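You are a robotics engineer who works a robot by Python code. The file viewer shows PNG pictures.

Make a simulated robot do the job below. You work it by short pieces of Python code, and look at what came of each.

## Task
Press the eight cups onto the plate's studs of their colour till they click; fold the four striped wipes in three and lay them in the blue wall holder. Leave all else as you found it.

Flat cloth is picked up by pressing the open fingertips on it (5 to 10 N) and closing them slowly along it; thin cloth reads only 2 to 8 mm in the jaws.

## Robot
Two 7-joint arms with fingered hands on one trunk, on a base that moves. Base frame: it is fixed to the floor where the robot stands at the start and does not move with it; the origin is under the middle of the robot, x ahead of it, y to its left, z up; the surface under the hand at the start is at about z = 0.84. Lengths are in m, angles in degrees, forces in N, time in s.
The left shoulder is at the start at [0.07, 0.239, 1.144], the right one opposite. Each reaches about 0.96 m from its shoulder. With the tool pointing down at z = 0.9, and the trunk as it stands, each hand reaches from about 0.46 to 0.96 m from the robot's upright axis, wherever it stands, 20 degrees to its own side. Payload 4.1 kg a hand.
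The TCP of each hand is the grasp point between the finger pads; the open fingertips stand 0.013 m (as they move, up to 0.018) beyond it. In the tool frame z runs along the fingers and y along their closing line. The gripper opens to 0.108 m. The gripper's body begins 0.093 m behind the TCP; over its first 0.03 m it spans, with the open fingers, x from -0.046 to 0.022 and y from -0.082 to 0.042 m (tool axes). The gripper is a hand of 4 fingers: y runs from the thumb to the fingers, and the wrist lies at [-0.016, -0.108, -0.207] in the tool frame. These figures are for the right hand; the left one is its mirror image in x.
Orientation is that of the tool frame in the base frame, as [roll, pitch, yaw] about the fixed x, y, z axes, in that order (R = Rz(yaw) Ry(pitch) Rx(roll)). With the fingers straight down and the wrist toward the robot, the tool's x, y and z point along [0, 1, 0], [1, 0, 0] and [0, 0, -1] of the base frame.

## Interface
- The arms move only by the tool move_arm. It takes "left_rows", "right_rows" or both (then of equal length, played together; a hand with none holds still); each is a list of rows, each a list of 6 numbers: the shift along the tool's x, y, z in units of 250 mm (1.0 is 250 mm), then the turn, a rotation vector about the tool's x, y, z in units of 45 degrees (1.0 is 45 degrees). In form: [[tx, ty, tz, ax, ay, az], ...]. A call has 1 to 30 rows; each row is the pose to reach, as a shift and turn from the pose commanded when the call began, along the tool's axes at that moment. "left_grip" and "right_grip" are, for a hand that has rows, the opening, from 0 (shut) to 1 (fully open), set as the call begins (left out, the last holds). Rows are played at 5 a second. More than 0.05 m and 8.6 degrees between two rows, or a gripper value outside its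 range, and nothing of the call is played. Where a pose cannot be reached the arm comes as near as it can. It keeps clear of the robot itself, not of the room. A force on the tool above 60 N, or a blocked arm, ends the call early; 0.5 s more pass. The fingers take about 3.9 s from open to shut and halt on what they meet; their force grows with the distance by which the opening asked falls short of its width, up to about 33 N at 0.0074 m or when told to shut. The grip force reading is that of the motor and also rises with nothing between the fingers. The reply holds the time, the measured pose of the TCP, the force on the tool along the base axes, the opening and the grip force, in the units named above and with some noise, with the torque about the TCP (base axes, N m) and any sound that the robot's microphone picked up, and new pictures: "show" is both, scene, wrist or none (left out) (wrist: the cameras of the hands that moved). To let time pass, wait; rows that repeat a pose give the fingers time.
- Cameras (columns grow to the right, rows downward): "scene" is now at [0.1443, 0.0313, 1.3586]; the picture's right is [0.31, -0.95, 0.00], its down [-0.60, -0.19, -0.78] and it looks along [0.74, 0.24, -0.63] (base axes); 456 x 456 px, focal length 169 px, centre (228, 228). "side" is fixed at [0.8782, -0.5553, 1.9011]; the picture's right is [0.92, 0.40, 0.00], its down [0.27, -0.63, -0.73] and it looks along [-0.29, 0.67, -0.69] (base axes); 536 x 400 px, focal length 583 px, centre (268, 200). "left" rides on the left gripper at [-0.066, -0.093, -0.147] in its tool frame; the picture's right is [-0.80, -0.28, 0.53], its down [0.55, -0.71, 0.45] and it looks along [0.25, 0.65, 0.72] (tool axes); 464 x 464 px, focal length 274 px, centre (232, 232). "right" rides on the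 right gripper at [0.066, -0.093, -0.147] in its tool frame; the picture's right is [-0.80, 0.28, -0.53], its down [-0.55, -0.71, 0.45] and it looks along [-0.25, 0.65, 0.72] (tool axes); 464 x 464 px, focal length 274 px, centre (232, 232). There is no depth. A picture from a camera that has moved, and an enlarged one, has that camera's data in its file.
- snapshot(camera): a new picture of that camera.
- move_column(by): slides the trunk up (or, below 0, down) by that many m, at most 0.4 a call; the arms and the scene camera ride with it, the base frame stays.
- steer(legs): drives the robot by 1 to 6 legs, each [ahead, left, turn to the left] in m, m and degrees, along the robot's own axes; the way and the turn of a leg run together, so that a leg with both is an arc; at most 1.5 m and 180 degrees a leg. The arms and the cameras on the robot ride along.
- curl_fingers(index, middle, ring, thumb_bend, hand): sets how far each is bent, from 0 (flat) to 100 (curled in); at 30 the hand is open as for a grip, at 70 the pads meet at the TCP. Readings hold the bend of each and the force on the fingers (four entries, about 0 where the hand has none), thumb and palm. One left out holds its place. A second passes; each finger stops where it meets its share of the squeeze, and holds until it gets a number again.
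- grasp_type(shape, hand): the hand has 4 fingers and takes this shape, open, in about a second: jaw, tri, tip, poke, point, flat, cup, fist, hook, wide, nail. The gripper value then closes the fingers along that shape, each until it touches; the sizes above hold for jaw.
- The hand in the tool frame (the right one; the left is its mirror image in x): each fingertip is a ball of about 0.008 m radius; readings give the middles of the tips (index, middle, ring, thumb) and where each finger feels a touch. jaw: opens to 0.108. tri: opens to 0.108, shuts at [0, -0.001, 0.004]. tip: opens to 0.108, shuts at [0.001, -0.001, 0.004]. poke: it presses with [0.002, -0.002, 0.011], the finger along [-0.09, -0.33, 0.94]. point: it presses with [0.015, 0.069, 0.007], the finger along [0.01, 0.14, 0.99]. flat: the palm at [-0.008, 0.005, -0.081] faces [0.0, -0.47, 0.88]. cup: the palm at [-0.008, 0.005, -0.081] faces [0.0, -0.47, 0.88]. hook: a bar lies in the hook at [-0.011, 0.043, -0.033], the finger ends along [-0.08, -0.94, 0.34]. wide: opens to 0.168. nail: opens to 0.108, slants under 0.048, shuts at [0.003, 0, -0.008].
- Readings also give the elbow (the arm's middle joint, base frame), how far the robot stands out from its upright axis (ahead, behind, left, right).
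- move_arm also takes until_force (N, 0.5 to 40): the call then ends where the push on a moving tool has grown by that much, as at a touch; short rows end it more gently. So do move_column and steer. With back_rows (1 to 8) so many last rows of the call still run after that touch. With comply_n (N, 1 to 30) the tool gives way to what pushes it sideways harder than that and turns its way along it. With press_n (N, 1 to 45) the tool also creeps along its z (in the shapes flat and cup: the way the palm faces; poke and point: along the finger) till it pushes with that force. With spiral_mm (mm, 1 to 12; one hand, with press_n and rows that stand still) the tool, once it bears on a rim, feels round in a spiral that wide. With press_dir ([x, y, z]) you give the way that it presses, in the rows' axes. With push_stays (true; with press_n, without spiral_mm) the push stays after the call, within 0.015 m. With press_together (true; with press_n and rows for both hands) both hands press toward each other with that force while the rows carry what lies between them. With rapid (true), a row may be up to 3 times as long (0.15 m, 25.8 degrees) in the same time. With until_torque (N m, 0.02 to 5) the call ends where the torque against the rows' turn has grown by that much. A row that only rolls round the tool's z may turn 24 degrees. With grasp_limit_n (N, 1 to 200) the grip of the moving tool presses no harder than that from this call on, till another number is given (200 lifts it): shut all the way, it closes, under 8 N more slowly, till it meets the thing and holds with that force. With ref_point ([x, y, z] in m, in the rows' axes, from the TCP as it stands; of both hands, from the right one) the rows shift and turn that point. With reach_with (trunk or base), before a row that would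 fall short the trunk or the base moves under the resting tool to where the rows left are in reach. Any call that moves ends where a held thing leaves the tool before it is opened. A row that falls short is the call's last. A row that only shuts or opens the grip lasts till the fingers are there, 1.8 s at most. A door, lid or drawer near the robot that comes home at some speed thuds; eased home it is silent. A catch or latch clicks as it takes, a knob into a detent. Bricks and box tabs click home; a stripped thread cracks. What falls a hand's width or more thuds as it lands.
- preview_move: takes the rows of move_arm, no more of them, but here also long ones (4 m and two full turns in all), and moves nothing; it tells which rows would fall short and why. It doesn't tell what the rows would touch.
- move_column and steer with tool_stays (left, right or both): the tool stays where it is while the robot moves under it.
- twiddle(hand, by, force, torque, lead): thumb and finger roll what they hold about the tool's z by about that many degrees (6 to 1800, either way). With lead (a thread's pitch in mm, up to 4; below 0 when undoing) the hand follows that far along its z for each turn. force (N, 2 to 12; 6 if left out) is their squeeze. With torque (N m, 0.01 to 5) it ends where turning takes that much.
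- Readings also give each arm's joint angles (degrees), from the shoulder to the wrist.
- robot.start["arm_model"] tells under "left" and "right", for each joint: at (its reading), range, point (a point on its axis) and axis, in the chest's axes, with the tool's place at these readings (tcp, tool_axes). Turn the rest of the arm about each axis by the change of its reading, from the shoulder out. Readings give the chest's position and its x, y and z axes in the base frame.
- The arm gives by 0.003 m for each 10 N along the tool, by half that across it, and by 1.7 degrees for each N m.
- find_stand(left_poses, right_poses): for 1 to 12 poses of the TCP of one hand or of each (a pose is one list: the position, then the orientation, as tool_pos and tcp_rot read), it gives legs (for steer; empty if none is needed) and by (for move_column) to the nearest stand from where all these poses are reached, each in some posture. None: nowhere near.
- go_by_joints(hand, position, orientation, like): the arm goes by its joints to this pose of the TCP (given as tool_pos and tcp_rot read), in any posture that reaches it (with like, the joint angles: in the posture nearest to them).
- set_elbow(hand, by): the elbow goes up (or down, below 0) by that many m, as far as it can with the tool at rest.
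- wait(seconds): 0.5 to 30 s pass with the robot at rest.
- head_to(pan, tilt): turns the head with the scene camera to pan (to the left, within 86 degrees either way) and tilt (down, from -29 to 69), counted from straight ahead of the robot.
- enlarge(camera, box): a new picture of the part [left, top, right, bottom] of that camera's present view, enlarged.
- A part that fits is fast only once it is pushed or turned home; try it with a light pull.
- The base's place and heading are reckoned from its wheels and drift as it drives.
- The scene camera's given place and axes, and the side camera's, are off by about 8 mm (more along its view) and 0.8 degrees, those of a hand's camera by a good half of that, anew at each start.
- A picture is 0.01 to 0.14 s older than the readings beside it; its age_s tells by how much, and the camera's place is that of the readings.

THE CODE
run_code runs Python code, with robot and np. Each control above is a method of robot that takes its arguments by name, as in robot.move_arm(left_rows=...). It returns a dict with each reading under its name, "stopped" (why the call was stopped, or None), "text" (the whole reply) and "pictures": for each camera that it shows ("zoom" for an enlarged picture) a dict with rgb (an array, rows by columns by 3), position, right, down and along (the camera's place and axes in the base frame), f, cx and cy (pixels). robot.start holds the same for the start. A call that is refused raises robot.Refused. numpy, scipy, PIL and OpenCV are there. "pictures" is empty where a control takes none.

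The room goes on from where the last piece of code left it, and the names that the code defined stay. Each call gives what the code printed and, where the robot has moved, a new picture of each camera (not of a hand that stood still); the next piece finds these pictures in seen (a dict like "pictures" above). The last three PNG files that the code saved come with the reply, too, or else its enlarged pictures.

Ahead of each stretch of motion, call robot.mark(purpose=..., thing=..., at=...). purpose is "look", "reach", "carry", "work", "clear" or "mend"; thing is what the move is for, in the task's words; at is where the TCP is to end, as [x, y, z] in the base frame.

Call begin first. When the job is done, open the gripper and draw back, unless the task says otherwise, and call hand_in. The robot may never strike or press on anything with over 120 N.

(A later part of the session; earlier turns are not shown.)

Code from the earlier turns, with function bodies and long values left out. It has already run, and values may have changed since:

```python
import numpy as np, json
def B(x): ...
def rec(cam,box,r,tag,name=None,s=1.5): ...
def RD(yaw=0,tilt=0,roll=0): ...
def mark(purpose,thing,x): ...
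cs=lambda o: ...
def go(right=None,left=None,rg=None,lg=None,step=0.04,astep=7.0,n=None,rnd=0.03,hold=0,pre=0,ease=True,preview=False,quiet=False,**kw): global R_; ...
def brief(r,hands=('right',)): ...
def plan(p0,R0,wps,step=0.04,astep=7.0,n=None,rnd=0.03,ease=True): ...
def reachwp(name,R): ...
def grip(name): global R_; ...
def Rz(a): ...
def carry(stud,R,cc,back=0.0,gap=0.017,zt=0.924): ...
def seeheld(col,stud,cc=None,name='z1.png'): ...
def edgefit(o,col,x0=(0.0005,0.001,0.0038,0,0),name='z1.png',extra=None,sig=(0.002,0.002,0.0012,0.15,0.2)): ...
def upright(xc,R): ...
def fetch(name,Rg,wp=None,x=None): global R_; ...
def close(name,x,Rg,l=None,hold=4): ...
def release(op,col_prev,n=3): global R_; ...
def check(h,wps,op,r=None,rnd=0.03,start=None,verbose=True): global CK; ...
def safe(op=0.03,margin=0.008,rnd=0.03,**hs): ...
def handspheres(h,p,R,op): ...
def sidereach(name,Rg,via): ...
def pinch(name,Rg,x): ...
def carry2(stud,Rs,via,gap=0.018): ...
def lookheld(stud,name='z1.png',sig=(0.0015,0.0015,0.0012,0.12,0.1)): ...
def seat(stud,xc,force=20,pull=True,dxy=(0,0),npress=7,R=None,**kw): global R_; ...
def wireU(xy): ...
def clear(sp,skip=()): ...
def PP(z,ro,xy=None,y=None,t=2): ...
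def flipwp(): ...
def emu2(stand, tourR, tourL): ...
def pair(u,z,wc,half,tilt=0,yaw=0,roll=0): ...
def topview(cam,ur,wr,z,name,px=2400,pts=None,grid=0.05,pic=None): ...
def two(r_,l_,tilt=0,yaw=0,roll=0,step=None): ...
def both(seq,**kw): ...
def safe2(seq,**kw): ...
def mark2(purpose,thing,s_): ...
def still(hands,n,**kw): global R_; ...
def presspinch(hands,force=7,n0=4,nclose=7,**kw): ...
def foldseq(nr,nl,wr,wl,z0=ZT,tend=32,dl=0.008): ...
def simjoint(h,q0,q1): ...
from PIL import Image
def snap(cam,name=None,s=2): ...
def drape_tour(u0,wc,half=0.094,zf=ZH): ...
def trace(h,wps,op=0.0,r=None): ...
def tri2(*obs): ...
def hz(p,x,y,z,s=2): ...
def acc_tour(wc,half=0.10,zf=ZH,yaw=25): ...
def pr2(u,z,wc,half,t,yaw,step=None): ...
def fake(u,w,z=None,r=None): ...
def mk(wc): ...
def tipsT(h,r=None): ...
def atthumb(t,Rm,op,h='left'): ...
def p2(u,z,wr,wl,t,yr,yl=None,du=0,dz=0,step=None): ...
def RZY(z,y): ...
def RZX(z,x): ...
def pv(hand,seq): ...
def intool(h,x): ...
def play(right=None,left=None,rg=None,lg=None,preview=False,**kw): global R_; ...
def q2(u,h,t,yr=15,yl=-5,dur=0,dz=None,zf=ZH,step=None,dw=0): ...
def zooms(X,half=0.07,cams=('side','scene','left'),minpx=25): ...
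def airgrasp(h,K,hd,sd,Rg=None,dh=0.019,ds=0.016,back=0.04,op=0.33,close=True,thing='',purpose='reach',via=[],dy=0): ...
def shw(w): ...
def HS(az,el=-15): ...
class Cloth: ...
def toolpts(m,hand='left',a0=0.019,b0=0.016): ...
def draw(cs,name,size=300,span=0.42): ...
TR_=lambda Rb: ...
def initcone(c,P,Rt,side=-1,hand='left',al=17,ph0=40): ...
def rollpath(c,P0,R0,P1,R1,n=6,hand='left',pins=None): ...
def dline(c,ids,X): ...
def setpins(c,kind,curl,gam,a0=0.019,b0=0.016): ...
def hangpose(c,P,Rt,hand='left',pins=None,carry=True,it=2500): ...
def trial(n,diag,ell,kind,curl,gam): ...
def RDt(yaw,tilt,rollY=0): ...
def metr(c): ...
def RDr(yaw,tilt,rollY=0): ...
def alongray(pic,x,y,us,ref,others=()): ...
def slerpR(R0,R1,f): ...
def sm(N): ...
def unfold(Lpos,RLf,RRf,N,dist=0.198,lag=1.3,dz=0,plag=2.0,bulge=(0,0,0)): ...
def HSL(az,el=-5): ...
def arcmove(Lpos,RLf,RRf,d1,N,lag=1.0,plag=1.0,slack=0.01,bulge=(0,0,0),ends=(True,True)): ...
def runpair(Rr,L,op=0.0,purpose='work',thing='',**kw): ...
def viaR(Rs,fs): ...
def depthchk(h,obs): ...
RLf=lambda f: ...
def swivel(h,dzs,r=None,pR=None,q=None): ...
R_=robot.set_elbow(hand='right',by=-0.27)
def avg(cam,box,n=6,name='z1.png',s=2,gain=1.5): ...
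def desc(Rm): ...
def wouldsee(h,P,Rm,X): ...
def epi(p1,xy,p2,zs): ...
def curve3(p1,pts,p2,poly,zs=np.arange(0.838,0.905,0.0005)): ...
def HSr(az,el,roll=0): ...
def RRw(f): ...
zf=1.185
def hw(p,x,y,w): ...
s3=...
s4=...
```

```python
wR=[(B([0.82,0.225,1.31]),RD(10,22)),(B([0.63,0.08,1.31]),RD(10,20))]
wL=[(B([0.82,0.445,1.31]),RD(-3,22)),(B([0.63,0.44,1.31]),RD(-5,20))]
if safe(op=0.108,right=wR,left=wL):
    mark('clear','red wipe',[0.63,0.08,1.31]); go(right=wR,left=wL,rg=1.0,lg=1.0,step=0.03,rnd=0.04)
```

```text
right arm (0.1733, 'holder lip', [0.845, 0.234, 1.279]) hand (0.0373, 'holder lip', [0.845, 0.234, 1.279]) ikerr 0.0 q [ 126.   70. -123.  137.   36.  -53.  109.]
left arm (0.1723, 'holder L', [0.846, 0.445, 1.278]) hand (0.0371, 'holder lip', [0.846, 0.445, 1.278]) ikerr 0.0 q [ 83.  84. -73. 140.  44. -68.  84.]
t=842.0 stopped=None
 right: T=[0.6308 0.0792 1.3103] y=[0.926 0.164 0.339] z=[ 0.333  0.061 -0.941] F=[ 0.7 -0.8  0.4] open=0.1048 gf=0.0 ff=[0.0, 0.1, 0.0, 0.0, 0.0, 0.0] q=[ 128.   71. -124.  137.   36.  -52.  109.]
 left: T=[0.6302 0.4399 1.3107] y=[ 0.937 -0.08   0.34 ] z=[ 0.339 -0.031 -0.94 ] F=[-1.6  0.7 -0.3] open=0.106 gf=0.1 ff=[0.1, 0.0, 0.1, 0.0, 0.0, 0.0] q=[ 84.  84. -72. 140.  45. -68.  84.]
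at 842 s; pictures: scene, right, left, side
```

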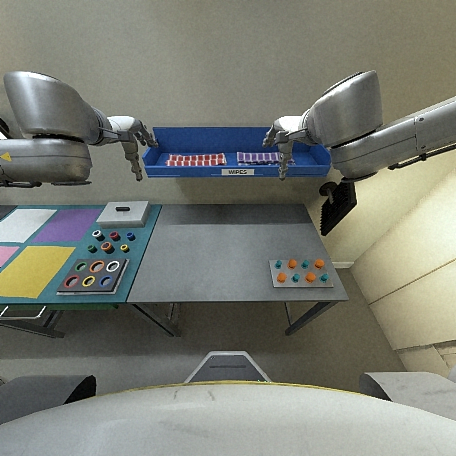

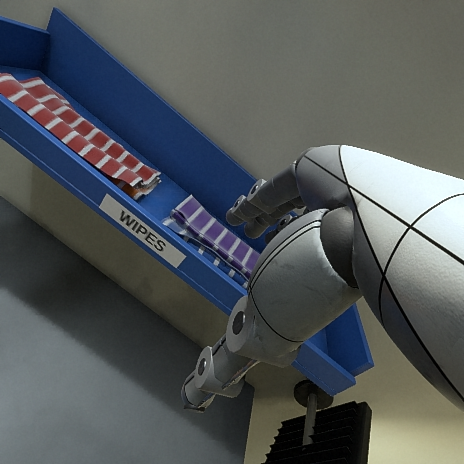

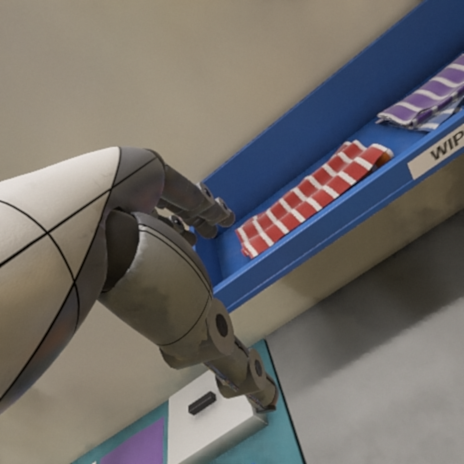

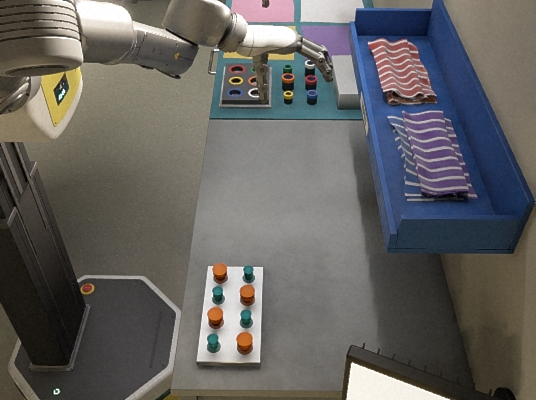

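```python
sd_=avg('side',[365,30,455,115],n=2,name='z1.png',gain=1.3)
sd2=avg('side',[378,100,488,210],n=2,name='z2.png',gain=1.3)
sd3=avg('side',[180,255,290,375],n=2,name='z3.png',gain=1.0)
```

```text
at 842 s; pictures: z1.png, z2.png, z3.png
```

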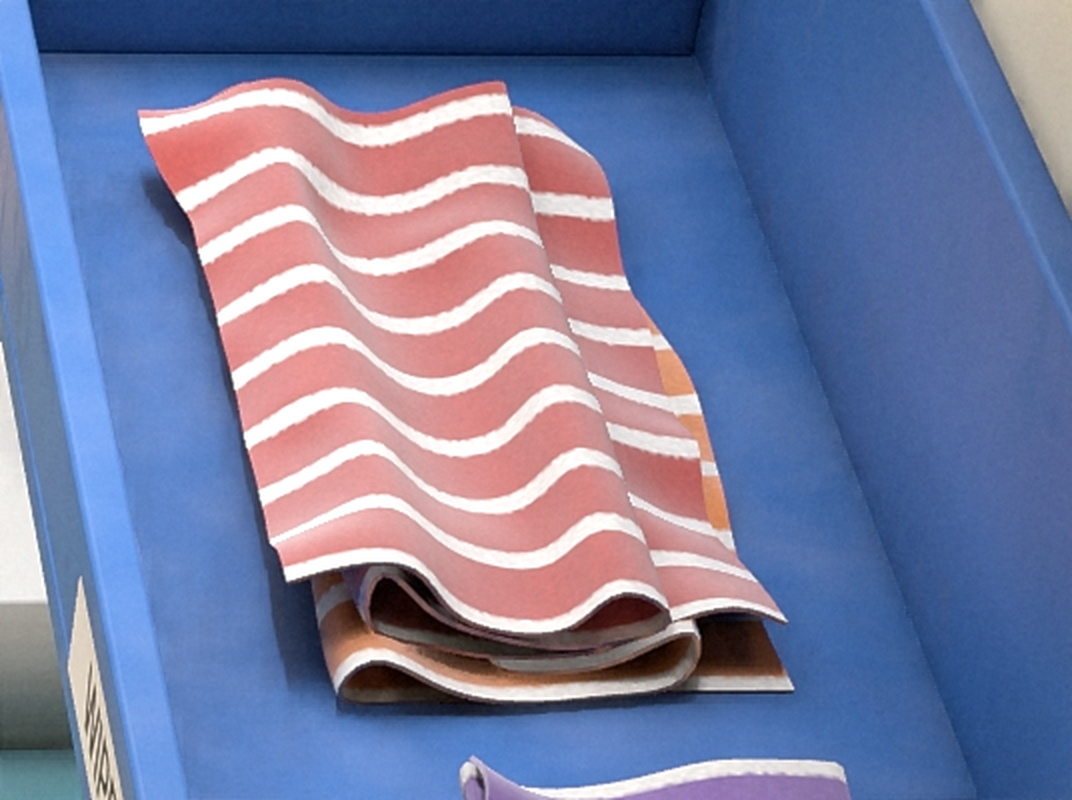

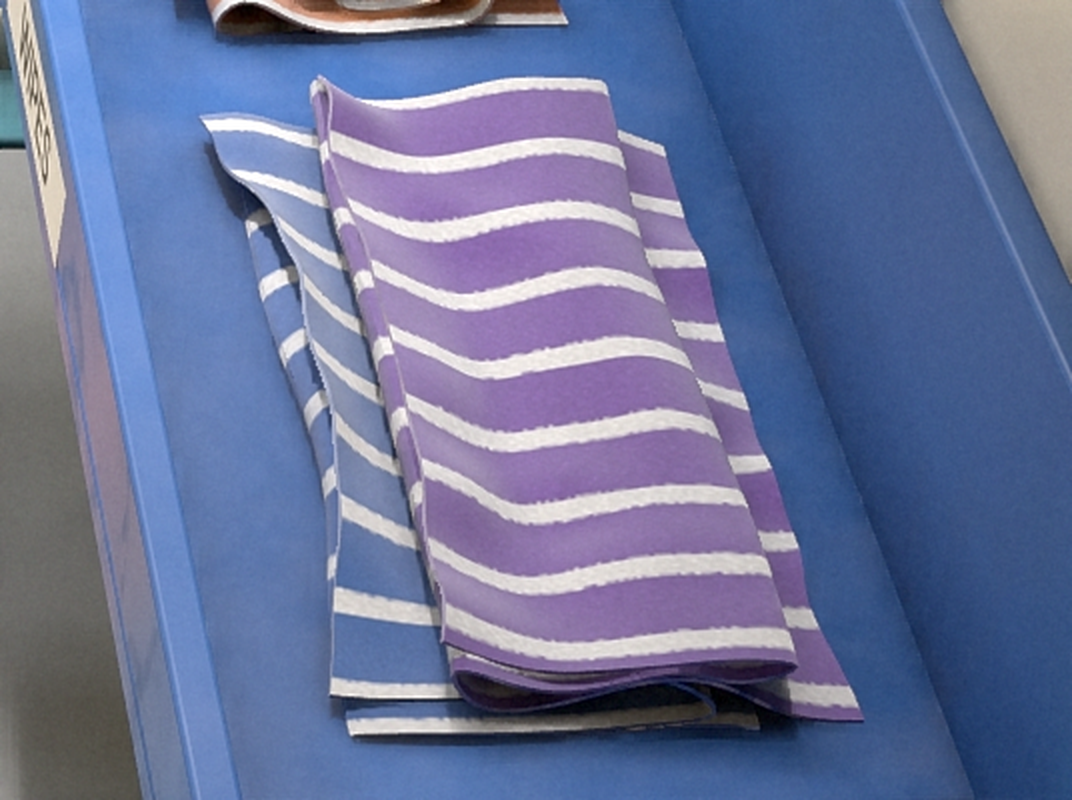

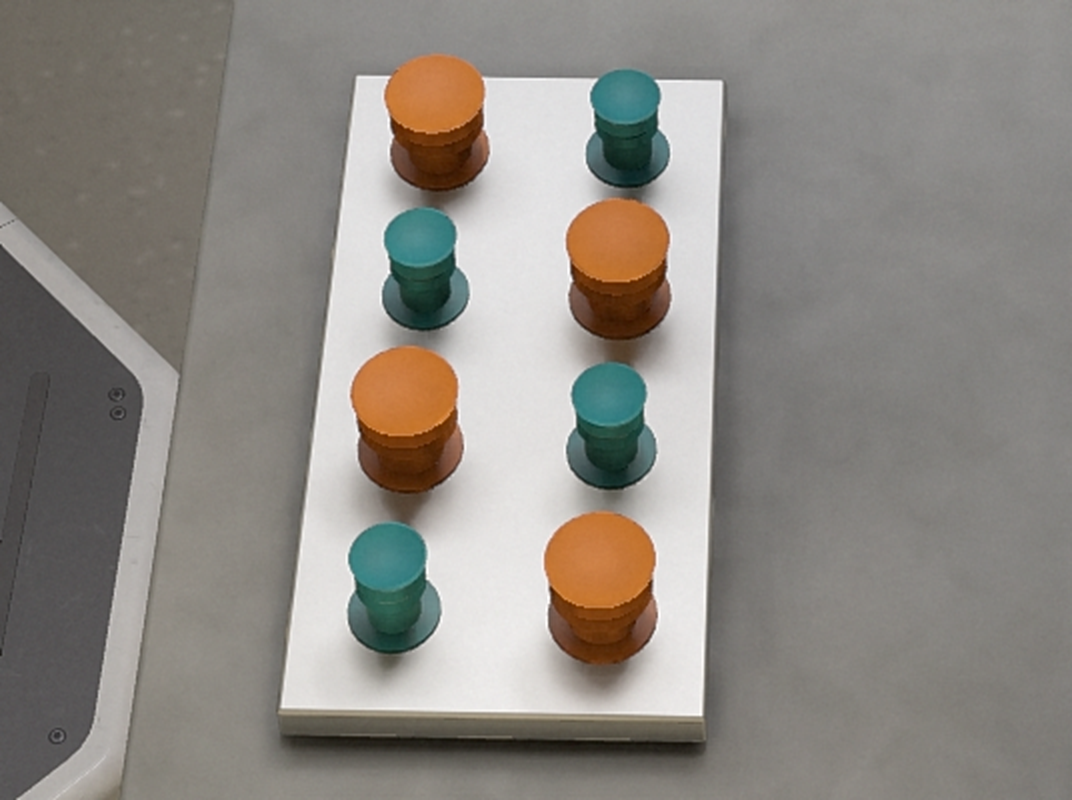

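```python
rc_=avg('right',[0,60,170,230],n=2,name='z1.png',gain=1.6)
lf_=avg('left',[230,120,400,290],n=2,name='z2.png',gain=1.2)
for nm,x,y,z in[('top hem L',140,112,1.195),('top hem mid',235,390,1.19),('top hem R',288,582,1.2),('f2 L',507,83,1.203),('f2 mid',585,365,1.198),('f2 R',670,615,1.195),('hem L',612,205,1.174),('hem mid',665,395,1.174),('hem R',787,622,1.188),('crest1 L',280,80,1.21),('crest1 mid',335,330,1.21)]: print(nm,hz(sd_,x,y,z))
for nm,x,y,z in[('p top hem L',318,78,1.2),('p f1 R',450,680,1.19),('p f2 R',797,668,1.195),('p hem R',862,720,1.172),('p hem L',665,148,1.172)]: print(nm,hz(sd2,x,y,z))
```

```text
top hem L [0.821 0.458 1.195]
top hem mid [0.831 0.328 1.19 ]
top hem R [0.83  0.228 1.2  ]
f2 L [0.916 0.459 1.203]
f2 mid [0.915 0.328 1.198]
f2 R [0.918 0.223 1.195]
hem L [0.946 0.449 1.174]
hem mid [0.944 0.354 1.174]
hem R [0.948 0.231 1.188]
crest1 L [0.854 0.447 1.21 ]
crest1 mid [0.852 0.323 1.21 ]
p top hem L [0.862 0.157 1.2  ]
p f1 R [ 0.859 -0.085  1.19 ]
p f2 R [ 0.943 -0.085  1.195]
p hem R [ 0.966 -0.078  1.172]
p hem L [0.968 0.164 1.172]
at 842 s; pictures: z1.png, z2.png
```

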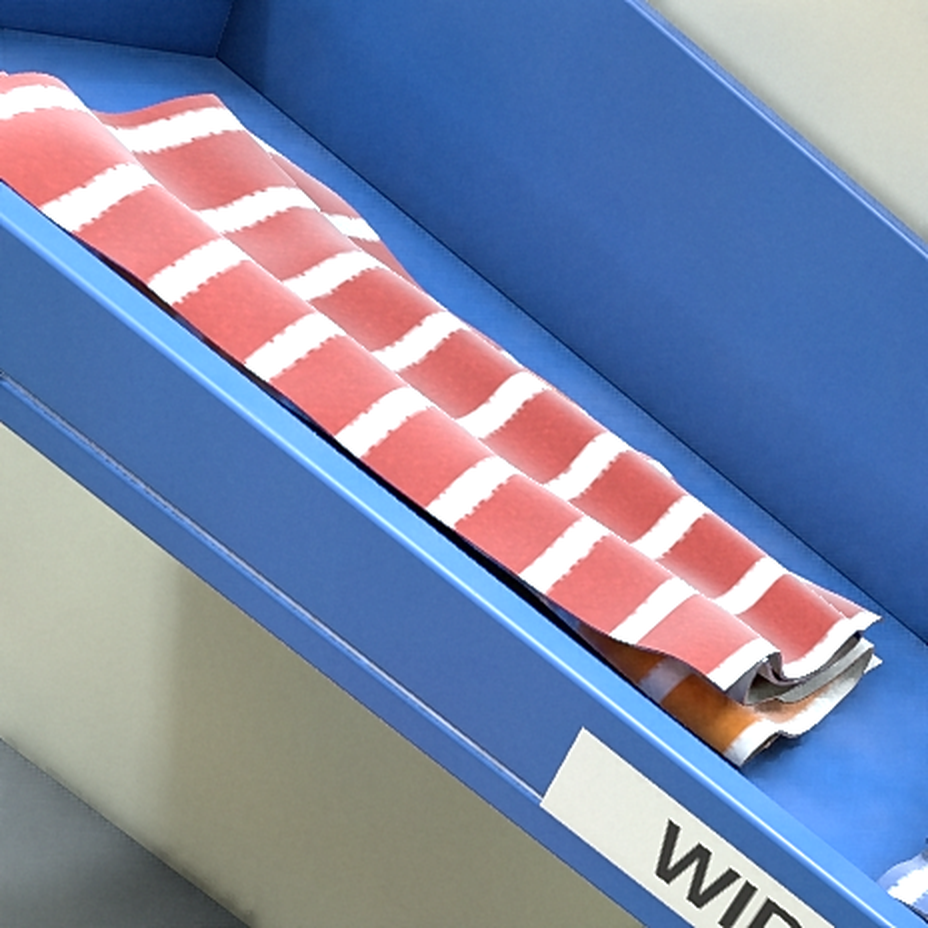

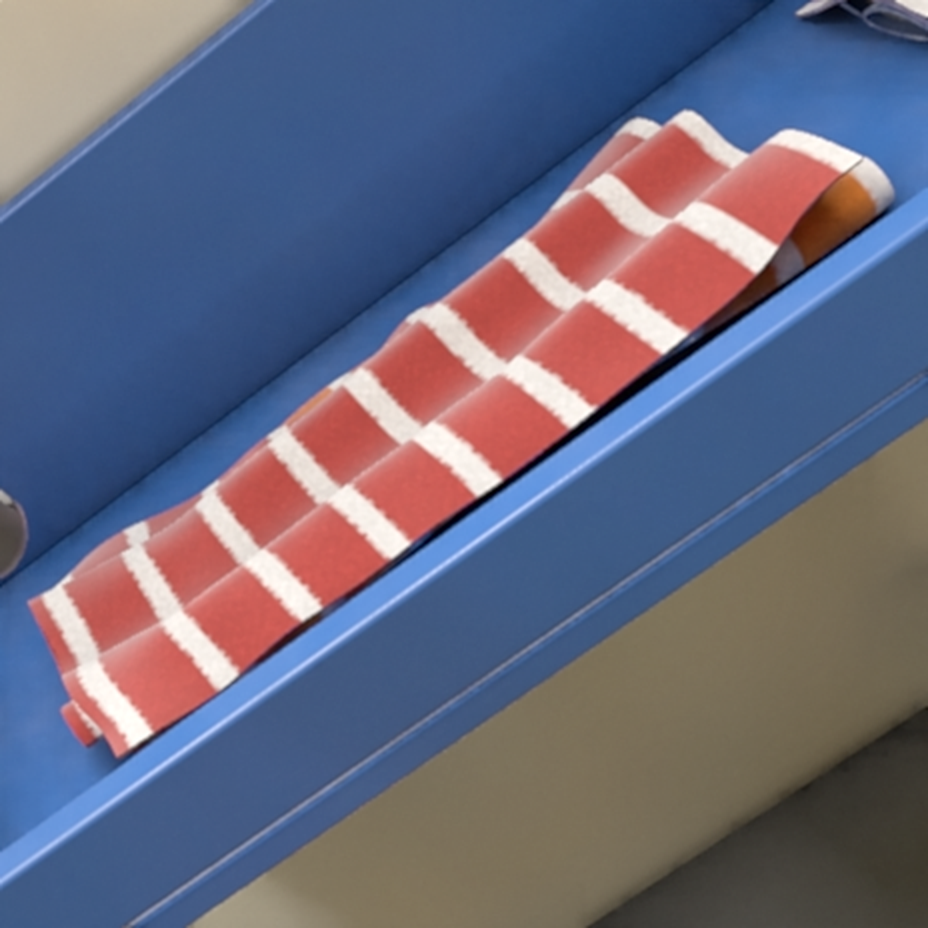

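```python
a=np.asarray(robot.start['pictures']['side']['rgb']).astype(np.uint8); b=np.asarray(robot.snapshot(camera='side')['pictures']['side']['rgb']).astype(np.uint8)
Image.fromarray(np.concatenate([a,b],1)).resize((1608,600),Image.LANCZOS).save('z1.png')
rec('scene',[0,190,180,320],R_,'x','z2.png',2)
```

```text
at 842 s; pictures: z1.png, z2.png
```

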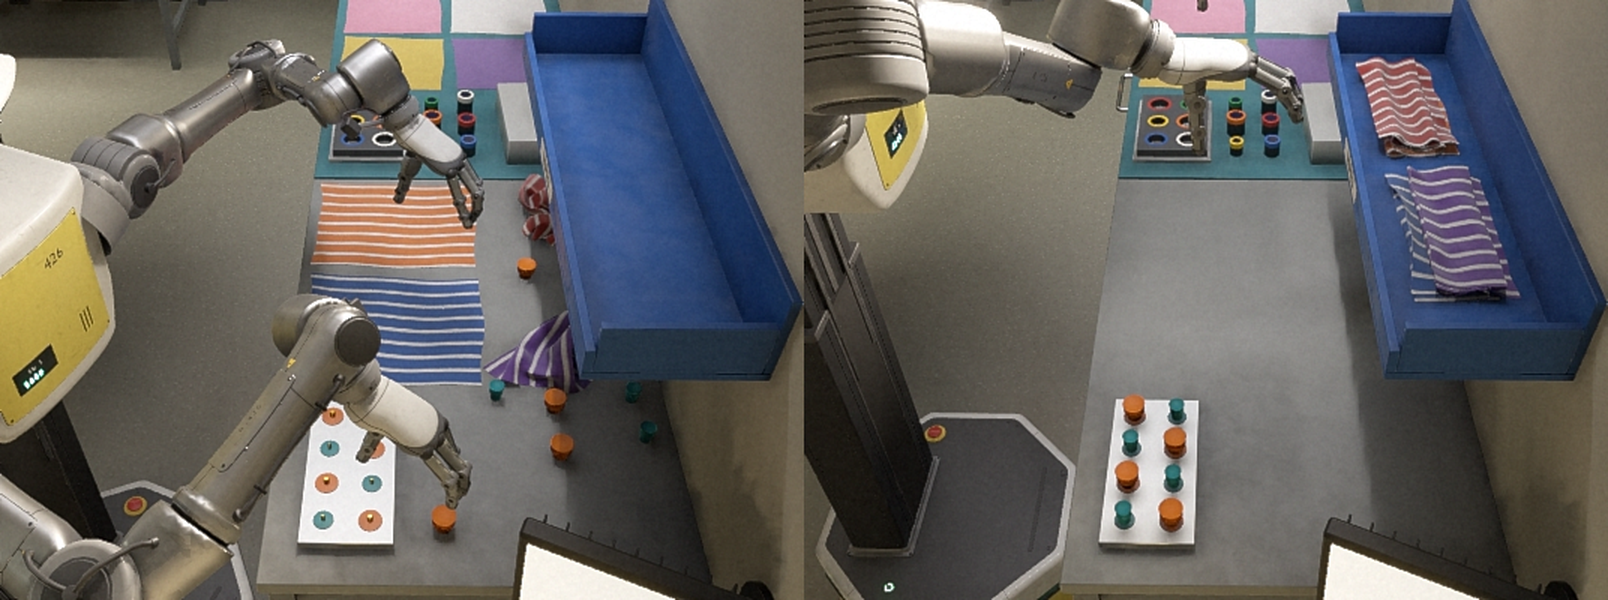

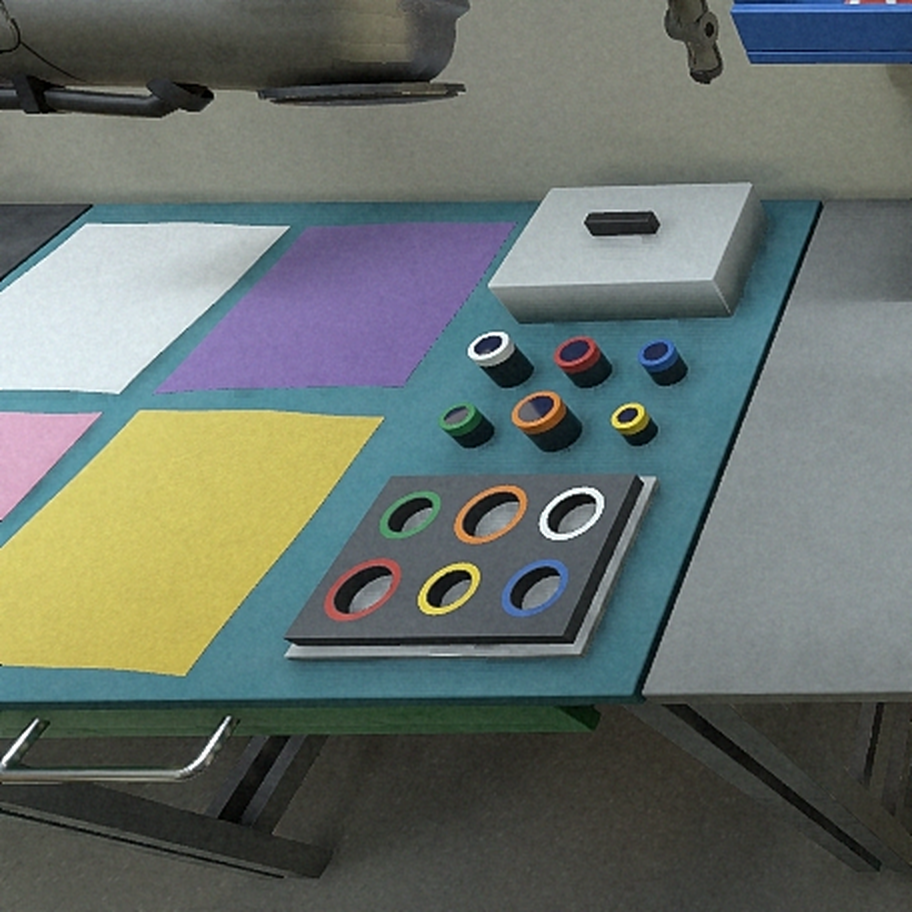

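Request:
hand_in()

```text
Handed in.
```

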